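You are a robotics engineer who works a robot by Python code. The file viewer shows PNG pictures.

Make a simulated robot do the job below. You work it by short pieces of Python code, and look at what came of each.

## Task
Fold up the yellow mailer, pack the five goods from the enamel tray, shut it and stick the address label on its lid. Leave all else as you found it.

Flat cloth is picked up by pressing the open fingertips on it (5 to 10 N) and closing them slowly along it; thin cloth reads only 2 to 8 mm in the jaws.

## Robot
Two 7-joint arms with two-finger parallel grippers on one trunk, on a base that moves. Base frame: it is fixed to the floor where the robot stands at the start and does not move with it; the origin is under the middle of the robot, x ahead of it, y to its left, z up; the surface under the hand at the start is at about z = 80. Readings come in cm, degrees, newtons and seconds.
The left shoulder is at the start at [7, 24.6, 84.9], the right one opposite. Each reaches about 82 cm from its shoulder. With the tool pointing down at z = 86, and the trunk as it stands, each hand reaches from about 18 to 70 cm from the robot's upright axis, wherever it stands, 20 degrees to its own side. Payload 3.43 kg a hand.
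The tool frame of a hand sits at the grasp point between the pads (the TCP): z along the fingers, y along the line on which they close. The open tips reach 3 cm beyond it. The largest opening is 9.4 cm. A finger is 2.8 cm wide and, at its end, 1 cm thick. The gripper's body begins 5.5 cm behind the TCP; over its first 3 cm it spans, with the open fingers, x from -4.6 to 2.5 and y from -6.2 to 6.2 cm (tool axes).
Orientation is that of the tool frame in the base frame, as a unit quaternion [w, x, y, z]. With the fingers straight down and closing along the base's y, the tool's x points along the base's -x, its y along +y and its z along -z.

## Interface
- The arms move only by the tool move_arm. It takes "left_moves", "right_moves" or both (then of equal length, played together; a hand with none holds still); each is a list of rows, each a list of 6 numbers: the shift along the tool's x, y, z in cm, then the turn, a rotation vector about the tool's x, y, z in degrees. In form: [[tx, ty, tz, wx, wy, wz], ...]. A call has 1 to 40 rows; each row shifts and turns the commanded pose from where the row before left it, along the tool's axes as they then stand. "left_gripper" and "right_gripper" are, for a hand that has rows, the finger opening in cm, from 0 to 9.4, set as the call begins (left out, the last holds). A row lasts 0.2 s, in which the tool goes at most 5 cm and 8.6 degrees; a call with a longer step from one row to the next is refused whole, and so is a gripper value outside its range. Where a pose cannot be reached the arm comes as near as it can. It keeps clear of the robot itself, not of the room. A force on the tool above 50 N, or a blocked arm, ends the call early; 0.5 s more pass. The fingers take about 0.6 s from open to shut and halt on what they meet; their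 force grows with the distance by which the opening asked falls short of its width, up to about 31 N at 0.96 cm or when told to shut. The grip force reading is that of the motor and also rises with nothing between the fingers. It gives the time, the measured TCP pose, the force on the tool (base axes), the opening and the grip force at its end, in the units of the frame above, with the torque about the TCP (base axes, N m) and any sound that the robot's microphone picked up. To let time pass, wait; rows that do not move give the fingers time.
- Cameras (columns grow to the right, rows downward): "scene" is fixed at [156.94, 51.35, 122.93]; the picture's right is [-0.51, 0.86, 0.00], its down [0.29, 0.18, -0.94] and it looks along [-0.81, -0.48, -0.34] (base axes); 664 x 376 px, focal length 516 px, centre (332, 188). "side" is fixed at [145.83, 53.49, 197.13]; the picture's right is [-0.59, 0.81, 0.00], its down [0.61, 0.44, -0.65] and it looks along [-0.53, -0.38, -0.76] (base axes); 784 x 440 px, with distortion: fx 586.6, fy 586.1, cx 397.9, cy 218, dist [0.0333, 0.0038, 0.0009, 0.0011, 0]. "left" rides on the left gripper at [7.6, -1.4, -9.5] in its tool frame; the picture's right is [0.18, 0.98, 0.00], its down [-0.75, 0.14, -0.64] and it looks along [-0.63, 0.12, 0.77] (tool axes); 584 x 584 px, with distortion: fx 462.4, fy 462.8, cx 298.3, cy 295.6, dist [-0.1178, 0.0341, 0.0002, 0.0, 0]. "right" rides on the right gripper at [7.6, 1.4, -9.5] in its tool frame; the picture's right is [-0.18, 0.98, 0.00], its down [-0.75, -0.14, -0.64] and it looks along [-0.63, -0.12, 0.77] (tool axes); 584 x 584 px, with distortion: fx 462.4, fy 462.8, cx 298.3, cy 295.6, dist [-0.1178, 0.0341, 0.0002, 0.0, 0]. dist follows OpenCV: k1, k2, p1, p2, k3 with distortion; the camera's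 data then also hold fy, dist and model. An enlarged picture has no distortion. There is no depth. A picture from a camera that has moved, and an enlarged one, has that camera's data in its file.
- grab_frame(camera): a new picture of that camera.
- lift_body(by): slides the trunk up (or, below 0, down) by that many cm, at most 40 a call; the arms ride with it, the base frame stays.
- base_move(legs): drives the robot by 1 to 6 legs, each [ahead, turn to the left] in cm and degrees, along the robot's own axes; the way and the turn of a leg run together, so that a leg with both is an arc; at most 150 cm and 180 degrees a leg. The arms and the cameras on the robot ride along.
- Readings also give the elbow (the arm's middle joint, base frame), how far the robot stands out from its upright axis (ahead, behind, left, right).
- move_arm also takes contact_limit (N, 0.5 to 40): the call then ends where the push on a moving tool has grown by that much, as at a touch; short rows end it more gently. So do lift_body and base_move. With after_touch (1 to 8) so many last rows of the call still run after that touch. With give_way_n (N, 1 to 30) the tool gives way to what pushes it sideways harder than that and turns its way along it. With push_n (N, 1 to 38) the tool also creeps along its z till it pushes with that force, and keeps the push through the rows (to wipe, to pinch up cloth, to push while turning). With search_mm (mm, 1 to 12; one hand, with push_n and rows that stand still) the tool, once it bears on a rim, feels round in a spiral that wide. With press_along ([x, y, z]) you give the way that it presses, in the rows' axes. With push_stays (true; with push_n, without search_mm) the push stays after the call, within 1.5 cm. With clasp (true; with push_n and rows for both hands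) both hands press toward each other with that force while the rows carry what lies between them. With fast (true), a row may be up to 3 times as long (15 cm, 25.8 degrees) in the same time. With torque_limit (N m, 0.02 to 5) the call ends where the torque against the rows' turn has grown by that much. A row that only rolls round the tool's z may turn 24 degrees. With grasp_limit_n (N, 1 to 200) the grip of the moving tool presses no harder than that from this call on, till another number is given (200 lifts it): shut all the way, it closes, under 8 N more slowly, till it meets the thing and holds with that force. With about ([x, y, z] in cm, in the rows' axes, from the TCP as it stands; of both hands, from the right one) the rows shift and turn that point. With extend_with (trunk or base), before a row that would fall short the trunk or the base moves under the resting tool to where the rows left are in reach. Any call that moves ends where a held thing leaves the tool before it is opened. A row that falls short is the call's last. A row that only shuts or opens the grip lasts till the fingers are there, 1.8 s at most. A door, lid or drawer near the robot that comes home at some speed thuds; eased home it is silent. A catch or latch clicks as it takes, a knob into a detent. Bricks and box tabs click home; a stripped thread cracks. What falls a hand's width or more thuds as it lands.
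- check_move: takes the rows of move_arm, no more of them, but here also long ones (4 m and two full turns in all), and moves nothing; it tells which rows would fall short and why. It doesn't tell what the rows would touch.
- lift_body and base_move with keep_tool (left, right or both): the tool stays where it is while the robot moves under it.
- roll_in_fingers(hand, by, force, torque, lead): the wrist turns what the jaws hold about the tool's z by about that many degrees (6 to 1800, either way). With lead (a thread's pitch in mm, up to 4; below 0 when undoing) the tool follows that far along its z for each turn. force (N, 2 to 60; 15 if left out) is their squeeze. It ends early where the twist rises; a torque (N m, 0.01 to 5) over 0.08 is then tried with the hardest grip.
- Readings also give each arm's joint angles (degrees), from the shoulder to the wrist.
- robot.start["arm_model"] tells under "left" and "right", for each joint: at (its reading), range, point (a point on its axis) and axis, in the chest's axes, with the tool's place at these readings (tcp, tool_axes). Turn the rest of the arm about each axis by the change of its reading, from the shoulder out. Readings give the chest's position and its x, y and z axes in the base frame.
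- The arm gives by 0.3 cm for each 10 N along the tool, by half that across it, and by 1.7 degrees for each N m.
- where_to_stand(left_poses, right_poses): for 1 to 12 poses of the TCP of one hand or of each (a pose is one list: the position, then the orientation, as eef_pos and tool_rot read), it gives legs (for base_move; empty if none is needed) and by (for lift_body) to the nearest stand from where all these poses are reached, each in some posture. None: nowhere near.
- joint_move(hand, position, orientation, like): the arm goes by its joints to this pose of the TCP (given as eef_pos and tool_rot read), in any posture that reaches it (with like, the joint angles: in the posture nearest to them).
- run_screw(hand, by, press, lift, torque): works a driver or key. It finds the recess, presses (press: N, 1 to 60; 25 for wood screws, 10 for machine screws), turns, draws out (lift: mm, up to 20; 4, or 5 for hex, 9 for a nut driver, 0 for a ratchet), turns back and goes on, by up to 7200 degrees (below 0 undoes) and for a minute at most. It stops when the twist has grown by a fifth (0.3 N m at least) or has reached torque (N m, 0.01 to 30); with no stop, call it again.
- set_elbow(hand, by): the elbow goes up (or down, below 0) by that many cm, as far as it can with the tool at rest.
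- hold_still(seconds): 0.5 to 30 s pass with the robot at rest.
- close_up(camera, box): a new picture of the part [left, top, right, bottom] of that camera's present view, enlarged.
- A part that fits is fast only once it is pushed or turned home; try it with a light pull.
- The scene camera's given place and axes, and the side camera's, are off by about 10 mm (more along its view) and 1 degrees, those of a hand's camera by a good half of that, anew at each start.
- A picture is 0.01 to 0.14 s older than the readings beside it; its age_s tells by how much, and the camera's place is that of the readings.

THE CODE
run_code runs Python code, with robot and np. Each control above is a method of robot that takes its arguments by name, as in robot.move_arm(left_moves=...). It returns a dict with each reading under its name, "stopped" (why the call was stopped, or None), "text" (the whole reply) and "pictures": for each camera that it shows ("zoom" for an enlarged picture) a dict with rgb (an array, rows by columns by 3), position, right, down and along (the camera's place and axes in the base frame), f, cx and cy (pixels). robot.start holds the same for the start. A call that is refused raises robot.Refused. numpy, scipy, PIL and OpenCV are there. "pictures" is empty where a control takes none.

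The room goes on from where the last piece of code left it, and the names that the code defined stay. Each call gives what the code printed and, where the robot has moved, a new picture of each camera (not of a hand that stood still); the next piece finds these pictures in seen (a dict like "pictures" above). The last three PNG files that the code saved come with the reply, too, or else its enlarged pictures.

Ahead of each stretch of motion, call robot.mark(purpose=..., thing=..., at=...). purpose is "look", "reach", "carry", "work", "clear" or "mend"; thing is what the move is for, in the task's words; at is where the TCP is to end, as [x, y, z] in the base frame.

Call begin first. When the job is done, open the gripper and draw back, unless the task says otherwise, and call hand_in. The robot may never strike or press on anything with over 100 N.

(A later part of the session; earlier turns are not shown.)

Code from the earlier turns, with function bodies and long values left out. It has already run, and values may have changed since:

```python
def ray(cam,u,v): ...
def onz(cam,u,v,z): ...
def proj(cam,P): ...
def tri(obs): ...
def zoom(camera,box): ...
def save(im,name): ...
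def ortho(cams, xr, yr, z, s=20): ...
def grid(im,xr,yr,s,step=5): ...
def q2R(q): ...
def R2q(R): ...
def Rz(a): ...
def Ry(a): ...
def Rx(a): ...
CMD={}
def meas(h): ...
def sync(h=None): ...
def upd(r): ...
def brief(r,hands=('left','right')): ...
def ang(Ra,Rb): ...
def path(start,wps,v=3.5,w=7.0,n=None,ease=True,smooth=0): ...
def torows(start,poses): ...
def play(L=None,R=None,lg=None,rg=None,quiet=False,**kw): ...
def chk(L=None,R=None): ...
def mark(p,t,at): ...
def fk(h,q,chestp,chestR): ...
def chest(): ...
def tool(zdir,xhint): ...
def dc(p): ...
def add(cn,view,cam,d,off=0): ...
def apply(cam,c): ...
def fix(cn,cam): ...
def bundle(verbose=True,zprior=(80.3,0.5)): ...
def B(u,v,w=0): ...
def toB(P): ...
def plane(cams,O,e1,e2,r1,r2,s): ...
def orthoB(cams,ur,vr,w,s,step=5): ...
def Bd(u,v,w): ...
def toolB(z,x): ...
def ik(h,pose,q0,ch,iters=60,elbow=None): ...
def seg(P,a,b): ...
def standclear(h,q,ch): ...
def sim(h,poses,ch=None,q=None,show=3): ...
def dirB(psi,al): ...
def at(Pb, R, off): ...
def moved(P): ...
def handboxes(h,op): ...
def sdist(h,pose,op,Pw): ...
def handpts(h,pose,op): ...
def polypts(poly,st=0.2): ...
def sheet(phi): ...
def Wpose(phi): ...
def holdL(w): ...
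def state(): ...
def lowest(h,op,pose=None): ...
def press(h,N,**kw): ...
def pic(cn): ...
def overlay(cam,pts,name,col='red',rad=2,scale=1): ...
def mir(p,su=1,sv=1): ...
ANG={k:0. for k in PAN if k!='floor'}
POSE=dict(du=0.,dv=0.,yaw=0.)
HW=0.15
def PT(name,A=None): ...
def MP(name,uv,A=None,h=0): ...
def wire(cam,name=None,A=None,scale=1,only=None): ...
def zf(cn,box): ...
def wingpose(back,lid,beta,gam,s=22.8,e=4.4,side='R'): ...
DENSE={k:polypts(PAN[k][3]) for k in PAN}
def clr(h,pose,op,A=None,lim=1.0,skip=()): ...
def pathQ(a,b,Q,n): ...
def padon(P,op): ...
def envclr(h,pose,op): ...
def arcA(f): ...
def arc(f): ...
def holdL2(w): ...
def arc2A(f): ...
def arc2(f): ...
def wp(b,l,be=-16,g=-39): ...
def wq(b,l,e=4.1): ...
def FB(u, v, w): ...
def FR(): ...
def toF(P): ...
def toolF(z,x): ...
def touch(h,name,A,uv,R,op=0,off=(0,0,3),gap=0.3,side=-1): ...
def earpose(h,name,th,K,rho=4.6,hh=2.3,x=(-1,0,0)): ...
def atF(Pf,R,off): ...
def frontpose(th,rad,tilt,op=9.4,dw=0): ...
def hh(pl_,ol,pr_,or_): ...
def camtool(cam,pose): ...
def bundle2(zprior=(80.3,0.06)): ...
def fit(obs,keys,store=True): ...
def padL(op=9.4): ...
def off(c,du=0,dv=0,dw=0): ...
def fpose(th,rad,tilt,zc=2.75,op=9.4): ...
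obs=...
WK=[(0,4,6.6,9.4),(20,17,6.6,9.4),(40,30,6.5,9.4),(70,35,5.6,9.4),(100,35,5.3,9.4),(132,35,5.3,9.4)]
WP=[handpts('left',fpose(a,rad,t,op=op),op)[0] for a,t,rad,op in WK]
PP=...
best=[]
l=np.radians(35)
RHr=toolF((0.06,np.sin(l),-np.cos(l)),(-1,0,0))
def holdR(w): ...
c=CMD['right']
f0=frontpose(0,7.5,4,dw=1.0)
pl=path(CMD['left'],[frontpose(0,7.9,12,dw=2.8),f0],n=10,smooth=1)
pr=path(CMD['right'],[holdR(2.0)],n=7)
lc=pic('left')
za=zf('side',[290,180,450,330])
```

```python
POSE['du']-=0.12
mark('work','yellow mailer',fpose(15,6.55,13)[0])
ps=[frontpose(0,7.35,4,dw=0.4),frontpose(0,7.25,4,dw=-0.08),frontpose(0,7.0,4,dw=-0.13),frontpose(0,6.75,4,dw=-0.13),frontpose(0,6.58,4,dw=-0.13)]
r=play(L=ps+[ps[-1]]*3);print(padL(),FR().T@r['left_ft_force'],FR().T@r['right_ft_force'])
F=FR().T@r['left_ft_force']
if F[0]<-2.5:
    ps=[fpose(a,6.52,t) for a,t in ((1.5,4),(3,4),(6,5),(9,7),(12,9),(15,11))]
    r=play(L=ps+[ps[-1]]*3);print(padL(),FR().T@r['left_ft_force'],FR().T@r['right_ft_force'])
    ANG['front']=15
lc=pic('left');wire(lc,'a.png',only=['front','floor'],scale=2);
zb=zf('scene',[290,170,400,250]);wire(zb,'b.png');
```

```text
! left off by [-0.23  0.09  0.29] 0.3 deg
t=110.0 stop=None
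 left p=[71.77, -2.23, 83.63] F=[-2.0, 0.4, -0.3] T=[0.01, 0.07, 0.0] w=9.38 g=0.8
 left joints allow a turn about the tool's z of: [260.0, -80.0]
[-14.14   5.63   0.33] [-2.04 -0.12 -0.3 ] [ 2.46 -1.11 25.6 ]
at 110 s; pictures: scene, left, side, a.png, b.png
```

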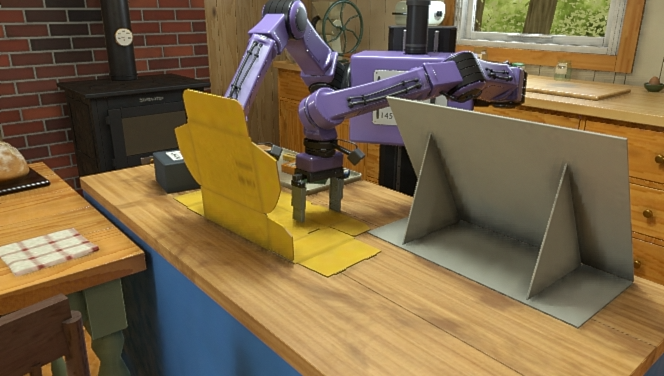

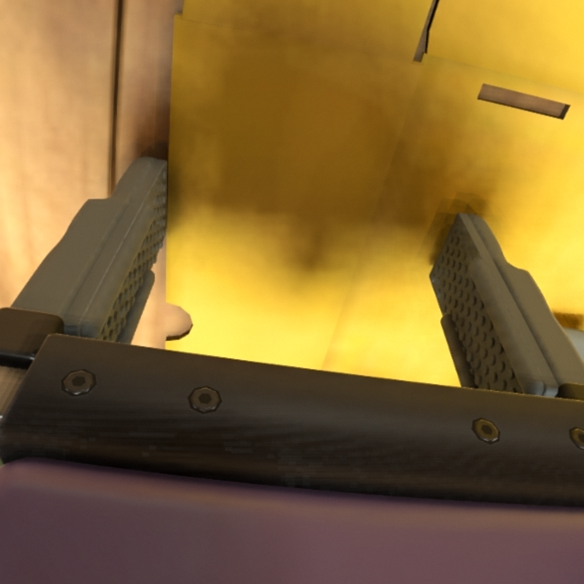

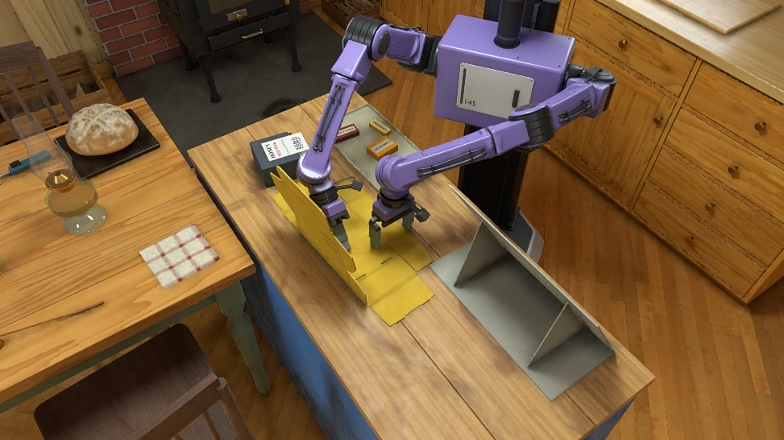

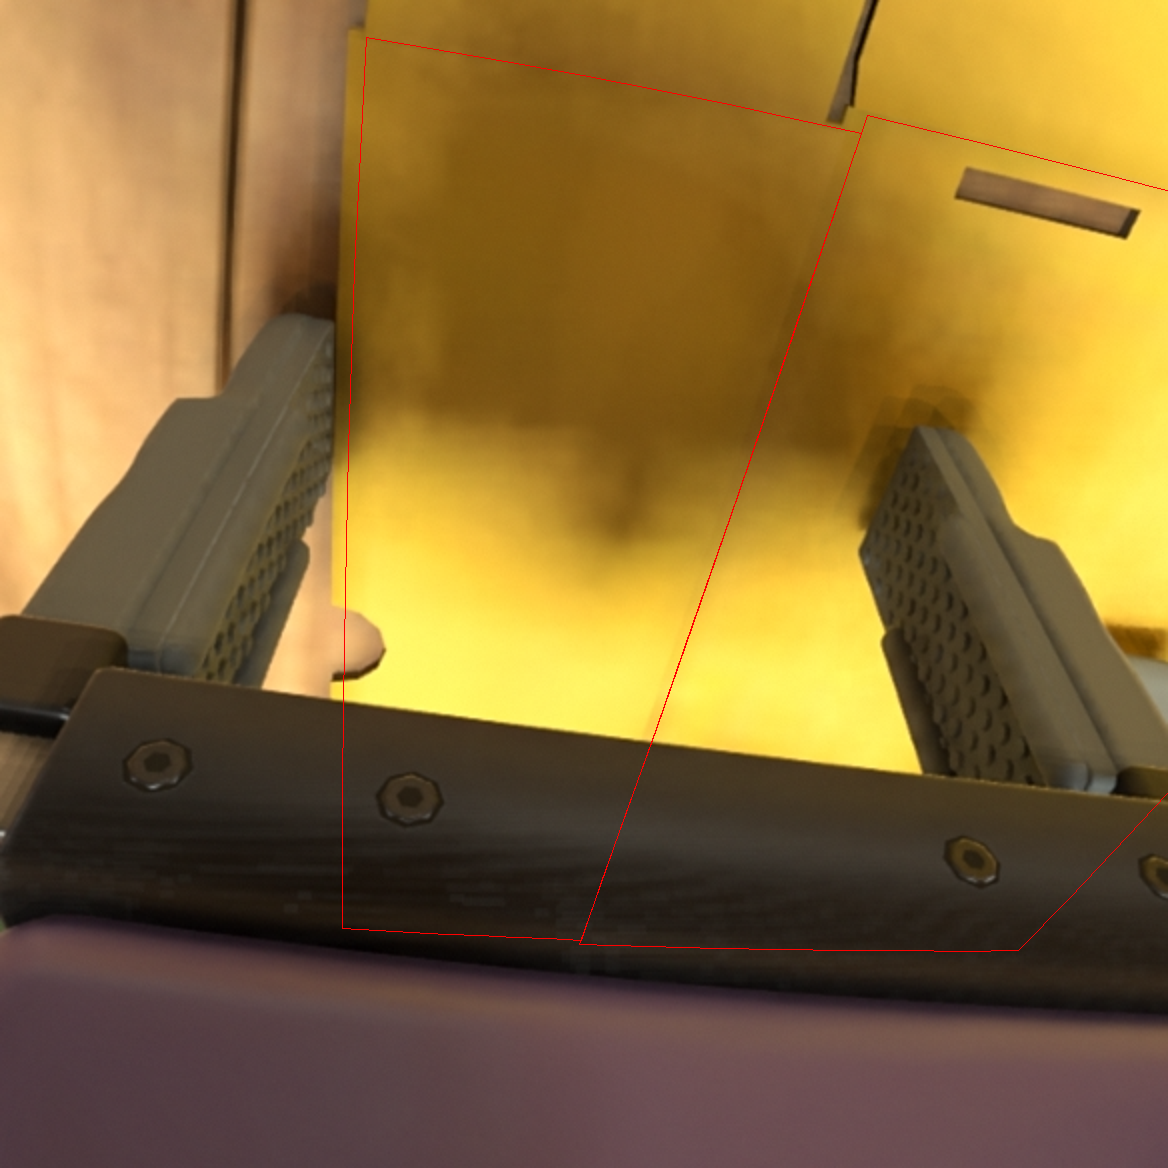

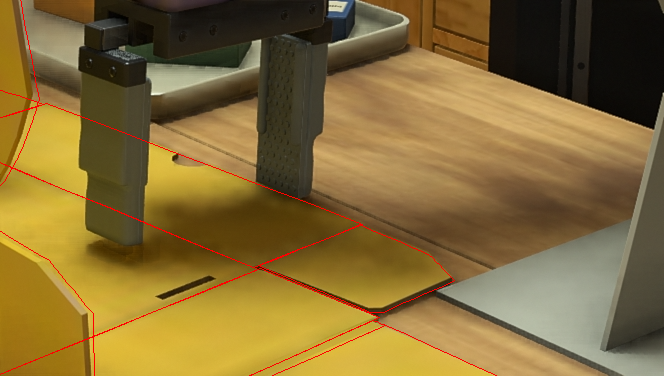

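```python
c=CMD['left']
ps=[off(c,-0.4,0,-0.05),off(c,-0.45,0,-0.35),off(c,-0.3,0,-0.4),off(c,-0.05,0,-0.38),off(c,0.12,0,-0.38)]
r=play(L=ps+[ps[-1]]*3);print(padL(),FR().T@r['left_ft_force'],FR().T@r['right_ft_force'])
```

```text
! left off by [-0.34  0.18  0.49] 0.6 deg
t=111.7 stop=None
 left p=[71.78, -2.17, 83.45] F=[-6.3, 1.3, 2.4] T=[0.15, 0.33, 0.02] w=9.38 g=1.1
 left joints allow a turn about the tool's z of: [260.0, -80.0]
[-14.16   5.68   0.17] [-6.42 -0.35  2.4 ] [ 2.79 -1.95 25.  ]
at 112 s; pictures: scene, side
```

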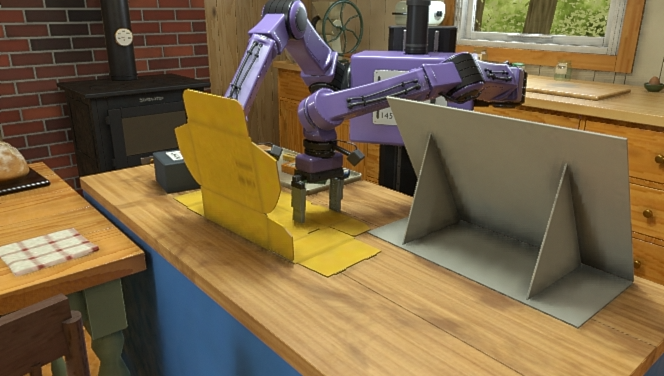

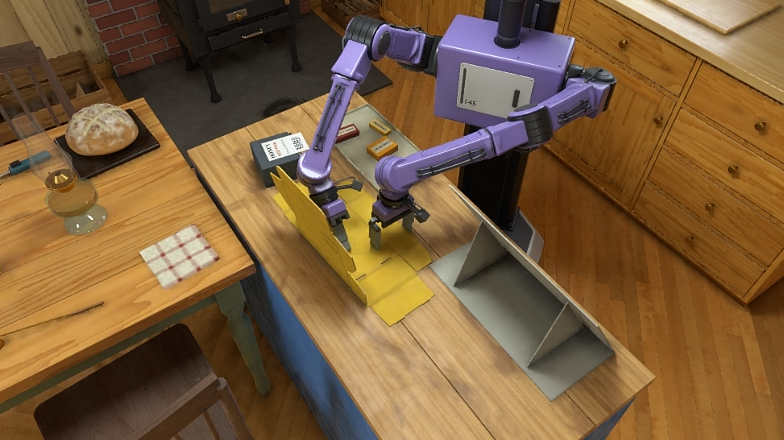

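```python
c=CMD['left'];CMD['left']=off(c,0,0,0.3);print(toF(CMD['left'][0]+CMD['left'][1]@[0,-4.7,2.75]))
ps=[fpose(a,6.46,t) for a,t in ((1,4),(3,4),(6,5),(9,7),(12,9),(15,11))]
r=play(L=ps+[ps[-1]]*3);print(padL(),FR().T@r['left_ft_force'],FR().T@r['right_ft_force'])
ANG['front']=15
lc=pic('left');wire(lc,'a.png',only=['front','floor'],scale=2);
zb=zf('scene',[290,170,400,250]);wire(zb,'b.png');
```

```text
[-13.78   5.6    0.19]
  ! left off by [-0.39  0.11 -0.06] 0.7 deg
t=113.6 stop=None
 left p=[71.56, -2.2, 85.46] F=[-7.2, 3.0, -1.7] T=[0.1, 0.26, -0.06] w=9.38 g=0.5
 left joints allow a turn about the tool's z of: [270.0, -70.0]
[-13.93   5.64   1.66] [-7.73  1.07 -1.7 ] [ 1.93 -1.46 26.3 ]
at 114 s; pictures: scene, left, side, a.png, b.png
```

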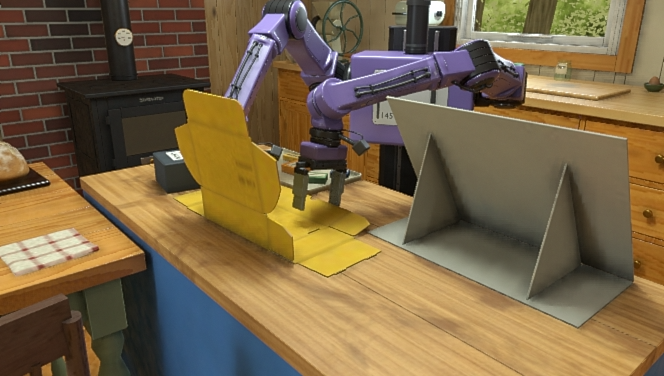

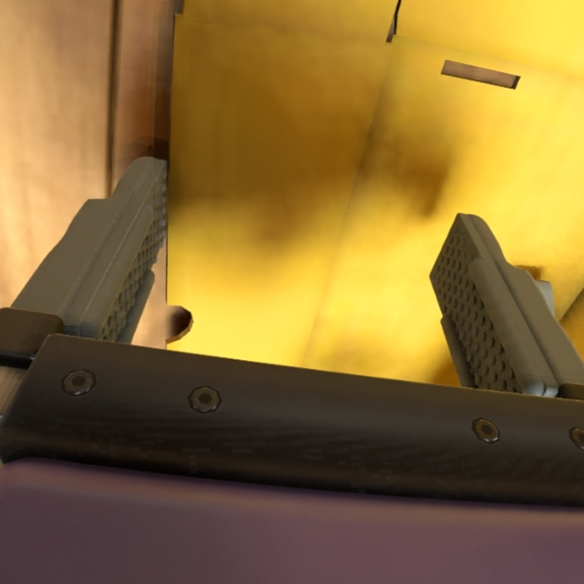

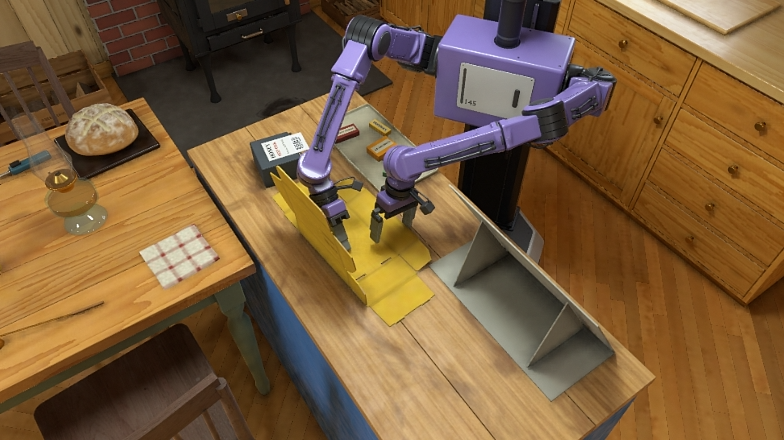

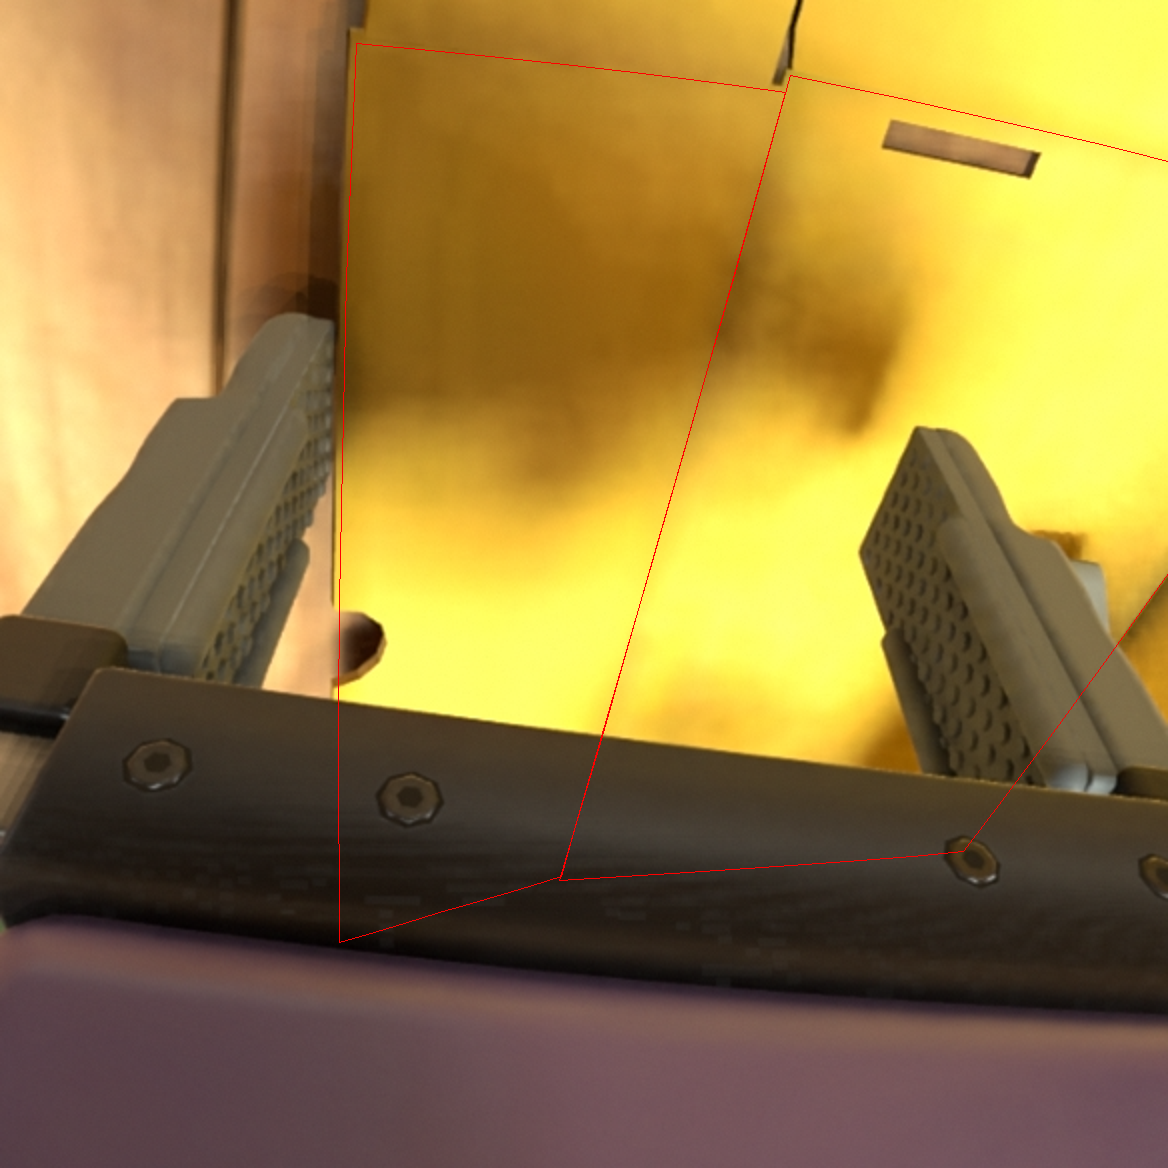

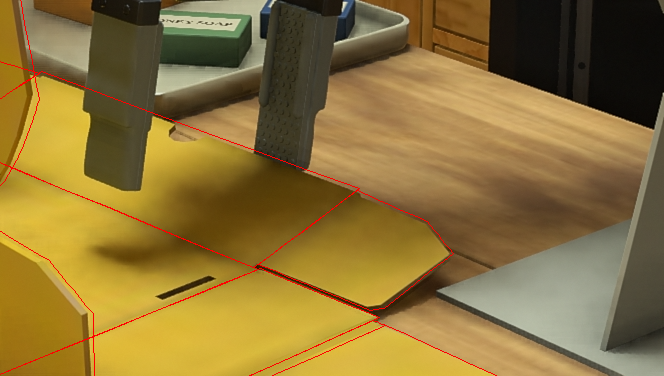

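```python
ps=[fpose(a,rd,t) for a,rd,t in ((18,6.46,14),(22,6.46,18),(26,6.46,22),(30,6.45,26),(34,6.4,30),(38,6.3,33),(42,6.15,35),(46,5.95,35),(50,5.75,35),(55,5.55,35))]
mark('work','yellow mailer',ps[-1][0])
r=play(L=ps+[ps[-1]]*3);print(padL(),FR().T@r['left_ft_force'],FR().T@r['right_ft_force']);state()
ANG['front']=55
lc=pic('left');wire(lc,'a.png',only=['front','floor'],scale=2);
zb=zf('scene',[270,150,400,250]);wire(zb,'b.png');
```

```text
t=117.1 stop=None
 left p=[73.38, -2.61, 89.48] F=[-0.2, 0.1, -0.5] T=[0.01, -0.03, -0.02] w=9.37 g=0.1
 left joints allow a turn about the tool's z of: [300.0, -40.0]
[-10.1    5.66   4.32] [-0.22  0.05 -0.5 ] [-0.37 -1.34 25.  ]
left [117.  -2.  64.  78.  80.  55. 130.] tcp [-9.91  6.57  9.48] elb [-45.  29.  34.] wr [-21.   8.  25.] stand 5.3 chest z 102.05
right [132.   8.  -5.  85.  64. -47.  -5.] tcp [-0.45  0.1   3.05] elb [-28. -18.  39.] wr [ -3. -11.  18.] stand 25.4 chest z 102.05
at 117 s; pictures: scene, left, side, a.png, b.png
```

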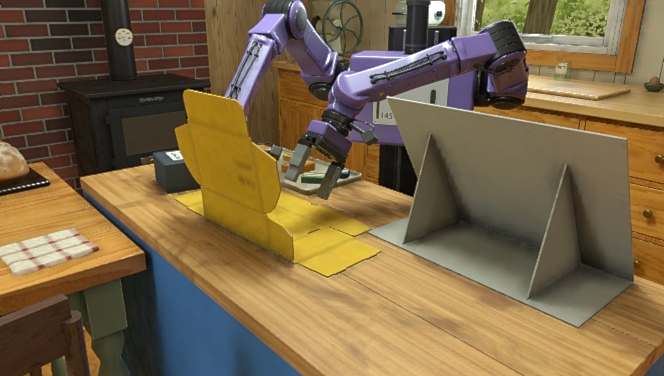

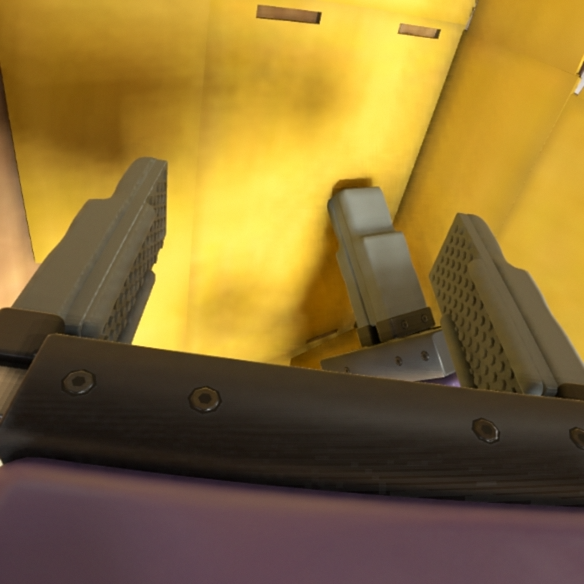

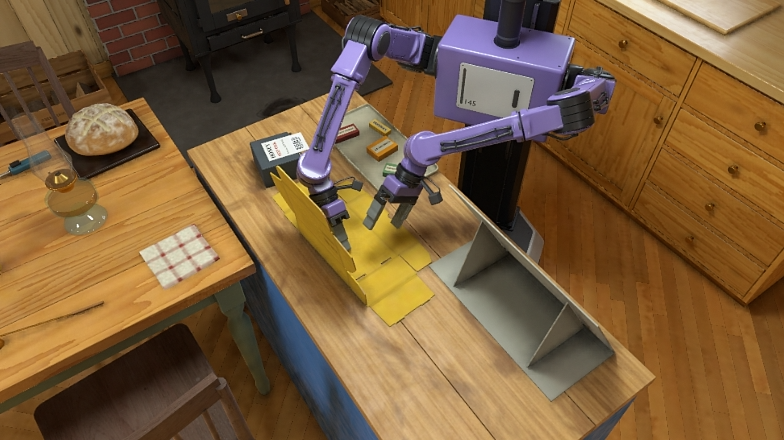

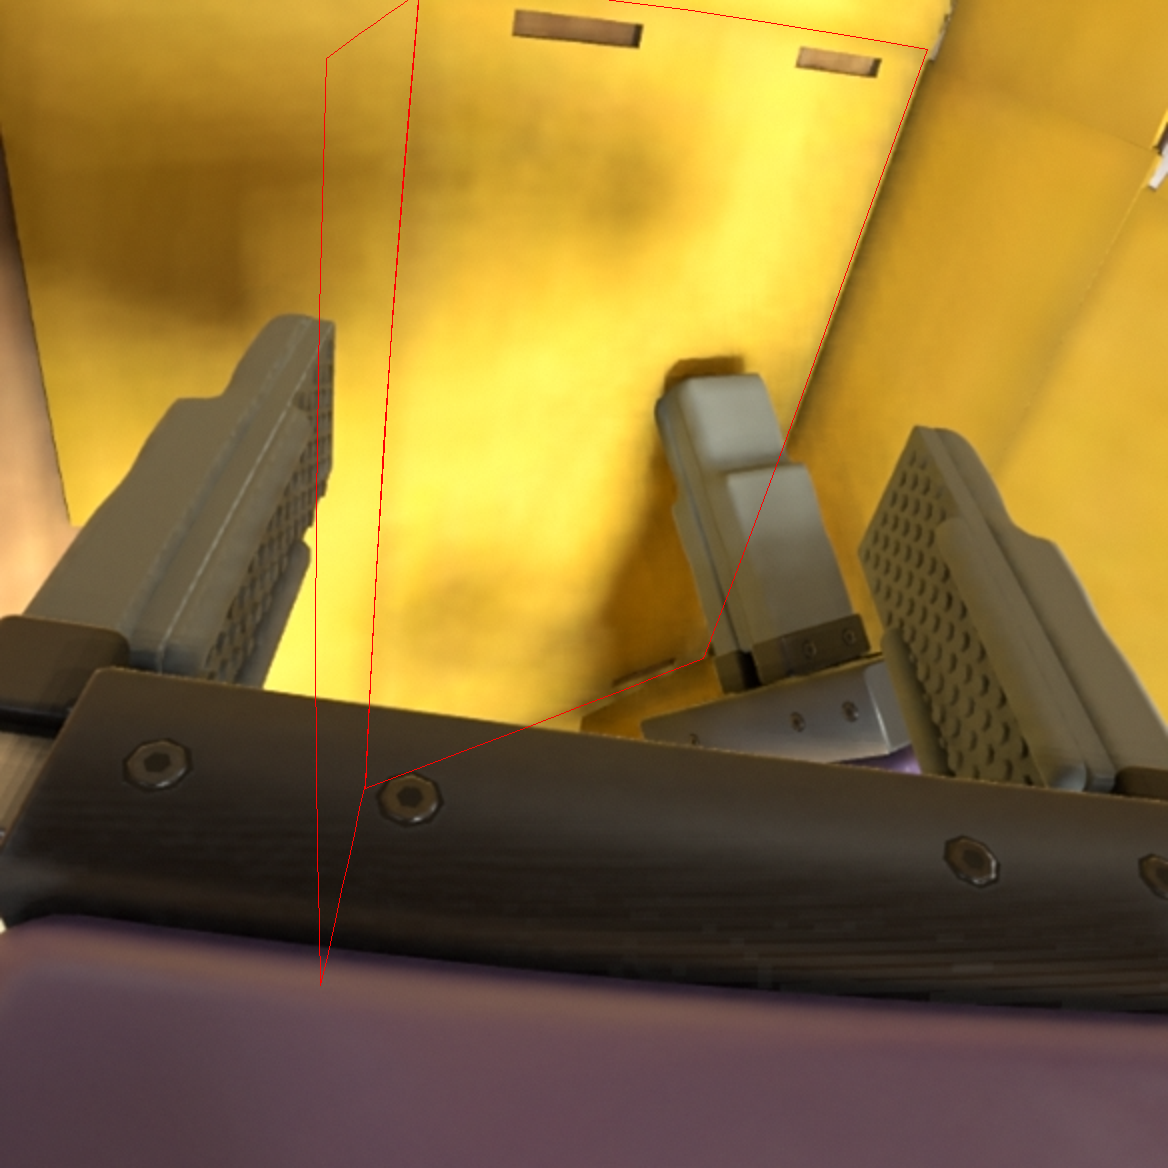

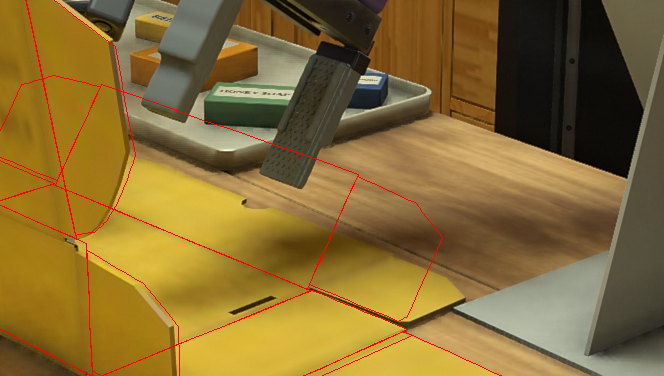

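```python
ANG['front']=0
zb=zf('scene',[300,200,400,256]);za=zf('side',[330,200,440,290]);lc=pic('left')
lz=zf('left',[0,0,280,280])
save(zb['rgb'],'a.png');wire(zb,'b.png');wire(lz,'c.png',only=['front','floor','efL'])
print(r['text'])
```

```text
time: 117.1
left_eef_pos: [73.38, -2.61, 89.48]
left_tool_rot: [0.24, 0.755, 0.582, 0.184]
left_ft_force: [-0.2, 0.1, -0.5]
left_mean force: [0.17, -0.21, 0.06]
left_wrist_torque: [0.01, -0.03, -0.02]
left_gripper_width: 9.37
left_grasp_force: 0.1
left_joint angles: [116.8, -2.2, 63.5, 78.5, 79.5, 54.9, 130.3]
left_elbow: [42.34, 24.79, 113.75]
right_eef_pos: [81.79, -10.41, 83.05]
right_tool_rot: [0.074, 0.131, 0.941, 0.303]
right_ft_force: [-0.7, -1.2, 25.0]
right_mean force: [0.47, -1.61, 26.23]
right_still pressing with: 26
right_wrist_torque: [0.24, 0.01, 0.0]
right_gripper_width: 0.0
right_grasp_force: 21.1
right_joint angles: [132.0, 7.6, -5.2, 85.1, 63.8, -47.4, -4.7]
right_elbow: [51.85, -23.97, 118.99]
left joints allow a turn about the tool's z of: [300.0, -40.0]
trunk travel left (down, up): [-60.1, 23.9]
robot x, y, heading: [14.97, -3.6, 14.9]
stands out: [65.3, 27.2, 31.0, 38.6]
chest position: [14.92, -3.86, 102.05]
chest axes: [[0.9669, 0.2553, 0.0032], [-0.2553, 0.9669, -0.0008], [-0.0033, 0.0, 1.0]]
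at 117 s; pictures: a.png, b.png, c.png
```

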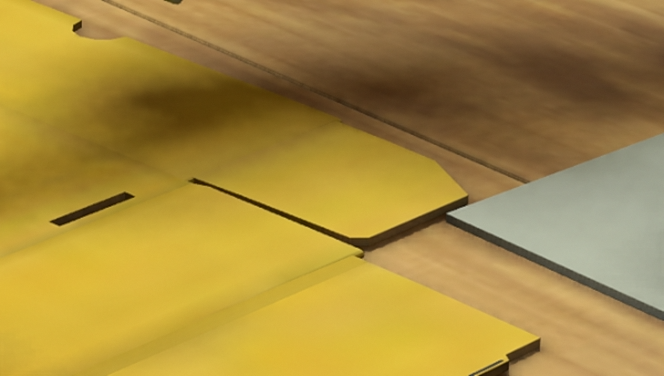

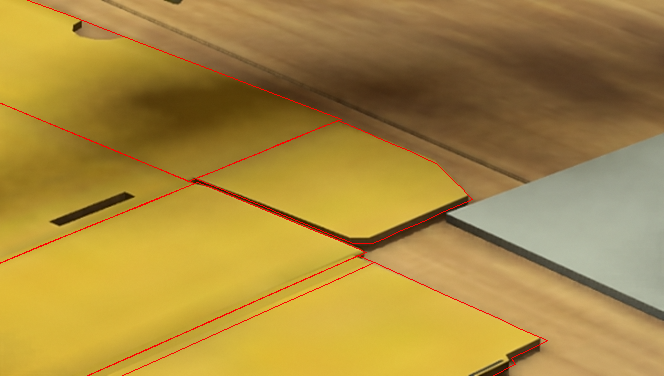

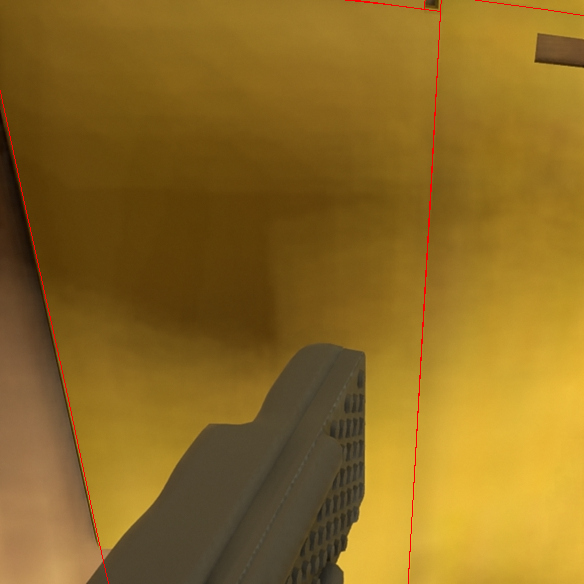

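```python
def mf(r,h): return FR().T@np.array(r.get(h+'_mean force',r[h+'_ft_force']))
def padR(tilt,roll,yaw):
    return FR()@Rz(-yaw)@Ry(-tilt)@Rx(roll)@tool((0,0,-1),(0,1,0))
print(FR().T@padR(10,14,2))
VF=6.3
def cardpt(th,r,h,v):
    a=np.radians(th);return (-7.3-r*np.cos(a)+h*np.sin(a),v,HW+r*np.sin(a)+h*np.cos(a))
def P1(th,roll,pre,dw=0,yaw=2,tilt=2): return atF(np.array(cardpt(th,6.82-pre,-0.12,VF+1.3))+[0,0,dw],padR(tilt,roll,yaw),(1.3,-4.7,3))
def P2(th,tilt,pre,zq=2.6,yaw=0,roll=14): return atF(cardpt(th,6.82-pre,-0.15,VF-0.55),padR(tilt,roll,yaw),(-0.5,-4.7,zq))
ph=[P1(1,-3,.38),P1(3,1,.38),P1(5,6,.38),P1(7,10,.38),P1(9,14,.38),P2(10.5,7,.35,yaw=1),P2(12.5,13,.33),P2(15,19,.3),P2(18,25,.27),P2(21,31,.25),P2(24,35,.25)]
for P in ph: print(toF(P[0]+P[1]@[1.3,-4.7,3]),toF(P[0]+P[1]@[-1.3,-4.7,3]),hh(P,9.4,meas('right'),0))
sync('left');sim('left',path(CMD['left'],[P1(0,-4,-0.6,0.8)])+ph,show=4)
```

```text
[[-0.01  0.98  0.18]
 [ 0.97 -0.03  0.24]
 [ 0.24  0.17 -0.96]]
[-13.74   7.6    0.14] [-13.84   5.01   0.28] ('body', 2.6)
[-13.74   7.6    0.37] [-13.83   5.     0.32] ('body2', 2.3)
[-13.73   7.6    0.59] [-13.81   5.02   0.32] ('cam', 1.9)
[-13.71   7.6    0.82] [-13.78   5.04   0.36] ('cam', 1.2)
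[-13.68   7.6    1.04] [-13.75   5.08   0.41] ('cam', 0.4)
[-13.66   7.59   1.23] [-13.63   5.07   0.6 ] ('cam', 0.7)
[-13.68   7.59   1.45] [-13.54   5.07   0.84] ('cam', 1.1)
[-13.65   7.59   1.74] [-13.45   5.07   1.14] ('cam', 1.3)
[-13.6    7.59   2.07] [-13.33   5.07   1.5 ] ('cam', 1.8)
[-13.51   7.59   2.41] [-13.19   5.07   1.87] ('cam', 2.5)
[-13.39   7.59   2.72] [-13.03   5.07   2.21] ('cam', 3.0)
3 [109.  -9.  64.  59.  96.  77.  98.] err 0.00 stand 2.3 elb [-43.  26.  30.] wr [-15.   9.  24.] d 57.3
7 [103. -21.  58.  38.  98.  93.  82.] err 0.00 stand 4.8 elb [-42.  21.  27.] wr [-12.   7.  22.] d 61.0
11 [ 97. -20.  77.  44.  58. 104.  91.] err 0.00 stand 8.1 elb [-42.  21.  25.] wr [-14.   2.  23.] d 60.1
15 [101.  -2.  80.  80.  42.  90. 125.] err 0.00 stand 6.5 elb [-43.  30.  27.] wr [-23.   3.  23.] d 51.7
16 [101.  -1.  80.  84.  39.  89. 129.] err 0.00 stand 6.3 elb [-43.  30.  27.] wr [-24.   3.  23.] d 50.5
at 117 s; pictures: none, as the robot has not moved
```

```python
def handboxes(h,op):
    s=1.4 if h=='right' else -1.4;o=op/2
    bx={}
    for n,sg in(('p',1),('m',-1)):
        for k,(t,z0,z1) in enumerate(((1.0,0.5,3),(1.5,-1,0.5),(2.0,-5.5,-1))):
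            y=sorted([sg*o,sg*(o+t)]);bx['f%s%d'%(n,k)]=([-1.4,y[0],z0],[1.4,y[1],z1])
    bx['body']=([-2.5,-6.2,-8.5],[2.5,6.2,-5.5]);bx['motor']=([-4.7,-2.2,-10.5],[-2.5,2.2,-5.5]);bx['body2']=([-3.0,-5.5,-11.5],[3.0,5.5,-8.5])
    bx['cam']=([5.8,s-1.8,-12.6],[10.2,s+1.8,-8.3]);bx['strut']=([3,s-1.2,-14],[7,s+1.2,-11]);bx['wrist']=([-4,-4,-22],[4,4,-11.5])
    return bx
VF=6.1
ph=[P1(1,-1,.38),P1(3,2,.38,tilt=2),P1(5,6,.38,tilt=3),P1(7,10,.38,tilt=4),P1(9,13,.38,tilt=5)]+[P2(a,t,p,yaw=y,roll=13) for a,t,p,y in((10.5,9,.35,1),(12.5,14,.33,0),(15,20,.3,0),(18,26,.27,0),(21,31,.25,0),(24,35,.25,0))]
print([hh(P,9.4,meas('right'),0) for P in ph])
mark('mend','yellow mailer',P1(0,-1.5,0)[0])
r=play(L=path(CMD['left'],[P1(0,0,-1.0,2.5,tilt=10),P1(0,-1.5,-0.7,0.9)],v=2,w=6,smooth=1));sync('left')
r=play(L=path(CMD['left'],[P1(0,-1.5,-0.6,-0.6)],v=0.3,ease=False),contact_limit=3)
def padA():
    p,R=meas('left');return toF(p+R@[1.3,-4.7,3])
print(padA())
lc=pic('left');wire(lc,'a.png',only=['front','floor'],scale=2);
```

```text
[('body', 2.9), ('cam', 2.5), ('cam', 1.7), ('cam', 1.0), ('cam', 0.5), ('cam', 0.8), ('cam', 1.1), ('cam', 1.6), ('cam', 2.2), ('cam', 2.9), ('cam', 3.5)]
t=119.1 stop=None
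 left p=[71.18, -1.7, 84.19] F=[0.3, -0.1, 0.6] T=[0.0, -0.02, -0.03] w=9.37 g=0.0
 left joints allow a turn about the tool's z of: [250.0, -80.0]
t=120.7 stop=stopped in row 6 (left hand): the force on the tool changed by as much as was asked; the commanded pose now lies on the row's line, as far along as the tool got
 left p=[71.29, -1.66, 83.27] F=[0.3, -0.8, 1.6] T=[0.0, 0.03, 0.0] w=9.36 g=0.0
 left joints allow a turn about the tool's z of: [250.0, -80.0] | stopped in row 6 (left hand): the force on the tool changed by as much as was asked; the commanded pose now lies on the row's line, as far along as the tool got
[-14.81   7.45   0.08]
at 121 s; pictures: scene, left, side, a.png
```

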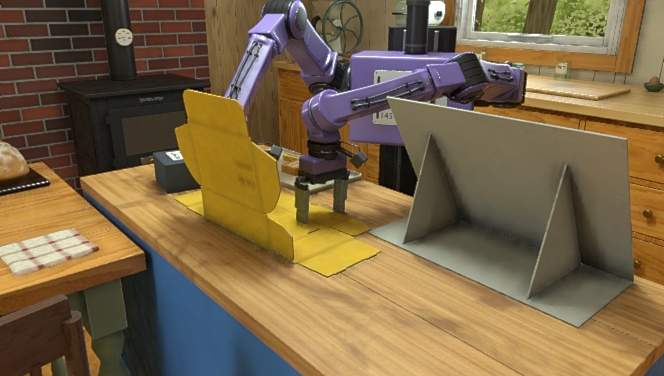

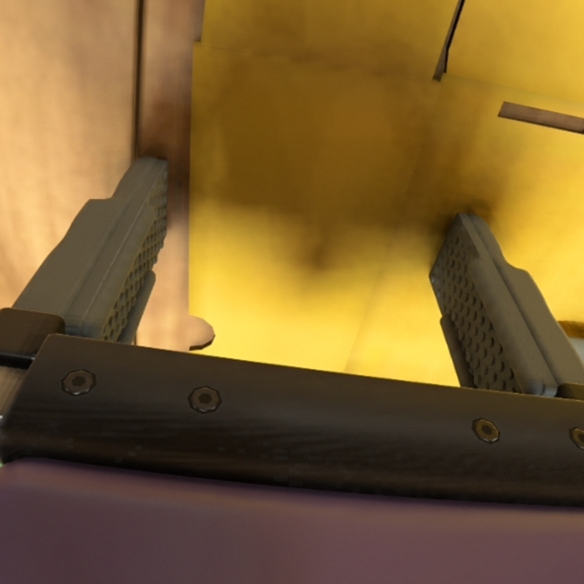

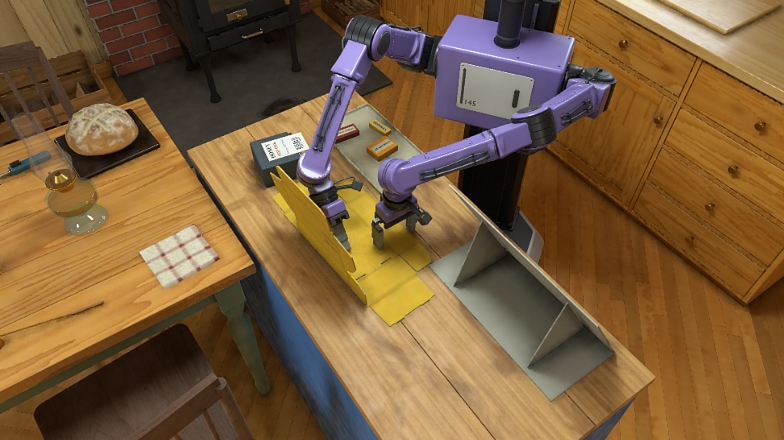

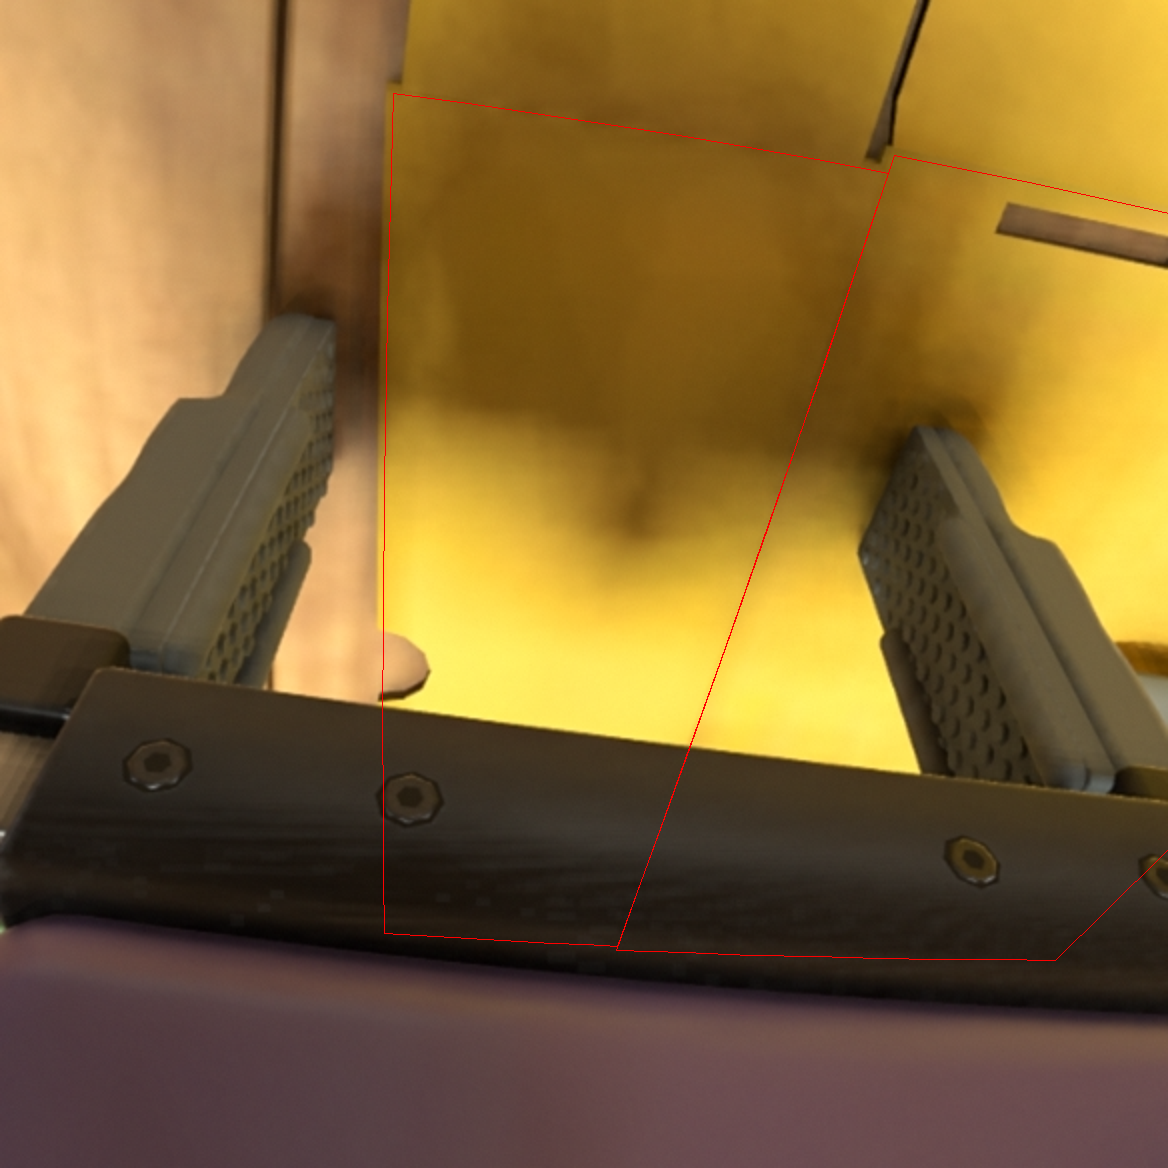

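```python
ph=[P1(1,-1,.38,tilt=3),P1(3,2,.38,tilt=3),P1(5,5.5,.38,tilt=4),P1(7,9,.38,tilt=5),P1(9,11.5,.38,tilt=7)]+[P2(a,t,p,yaw=y,zq=2.68,roll=11.5) for a,t,p,y in((10.5,11,.36,1),(12.5,16,.34,0),(15,22,.32,0),(18,28,.3,0),(21,33,.3,0),(24,37,.3,0))]
print([hh(P,9.4,meas('right'),0) for P in ph]);print(chk(L=ph))
mark('work','yellow mailer',ph[-1][0])
ps=[P1(0,-1.5,p,0.02,tilt=3) for p in(-0.4,-0.1,0.15,0.36)]
r=play(L=ps+[ps[-1]]*3);print(padA(),mf(r,'left'))
if mf(r,'left')[0]<-3.5:
    r=play(L=ph+[ph[-1]]*3);print(padA(),mf(r,'left'))
    ANG['front']=24
lc=pic('left');wire(lc,'a.png',only=['front','floor'],scale=2);
zb=zf('scene',[290,170,400,250]);wire(zb,'b.png');
```

```text
[('cam', 3.0), ('cam', 2.5), ('cam', 1.9), ('cam', 1.2), ('cam', 0.9), ('cam', 1.0), ('cam', 1.4), ('cam', 1.9), ('cam', 2.7), ('cam', 3.4), ('cam', 4.0)]
every row is in reach
t=122.2 stop=None
 left p=[71.98, -1.91, 83.27] F=[-6.4, 3.5, 1.5] T=[0.1, 0.21, 0.09] w=9.39 g=1.2
 left joints allow a turn about the tool's z of: [250.0, -90.0]
[-14.05   7.36   0.03] [-7.1   1.19 -0.05]
t=125.1 stop=None
 left p=[70.21, -1.85, 87.66] F=[0.3, -0.9, 0.2] T=[-0.01, 0.04, -0.03] w=9.37 g=0.0
 left joints allow a turn about the tool's z of: [320.0, -100.0]
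[-13.39   7.47   2.69] [0.02 0.01 0.29]
at 125 s; pictures: scene, left, side, a.png, b.png
```

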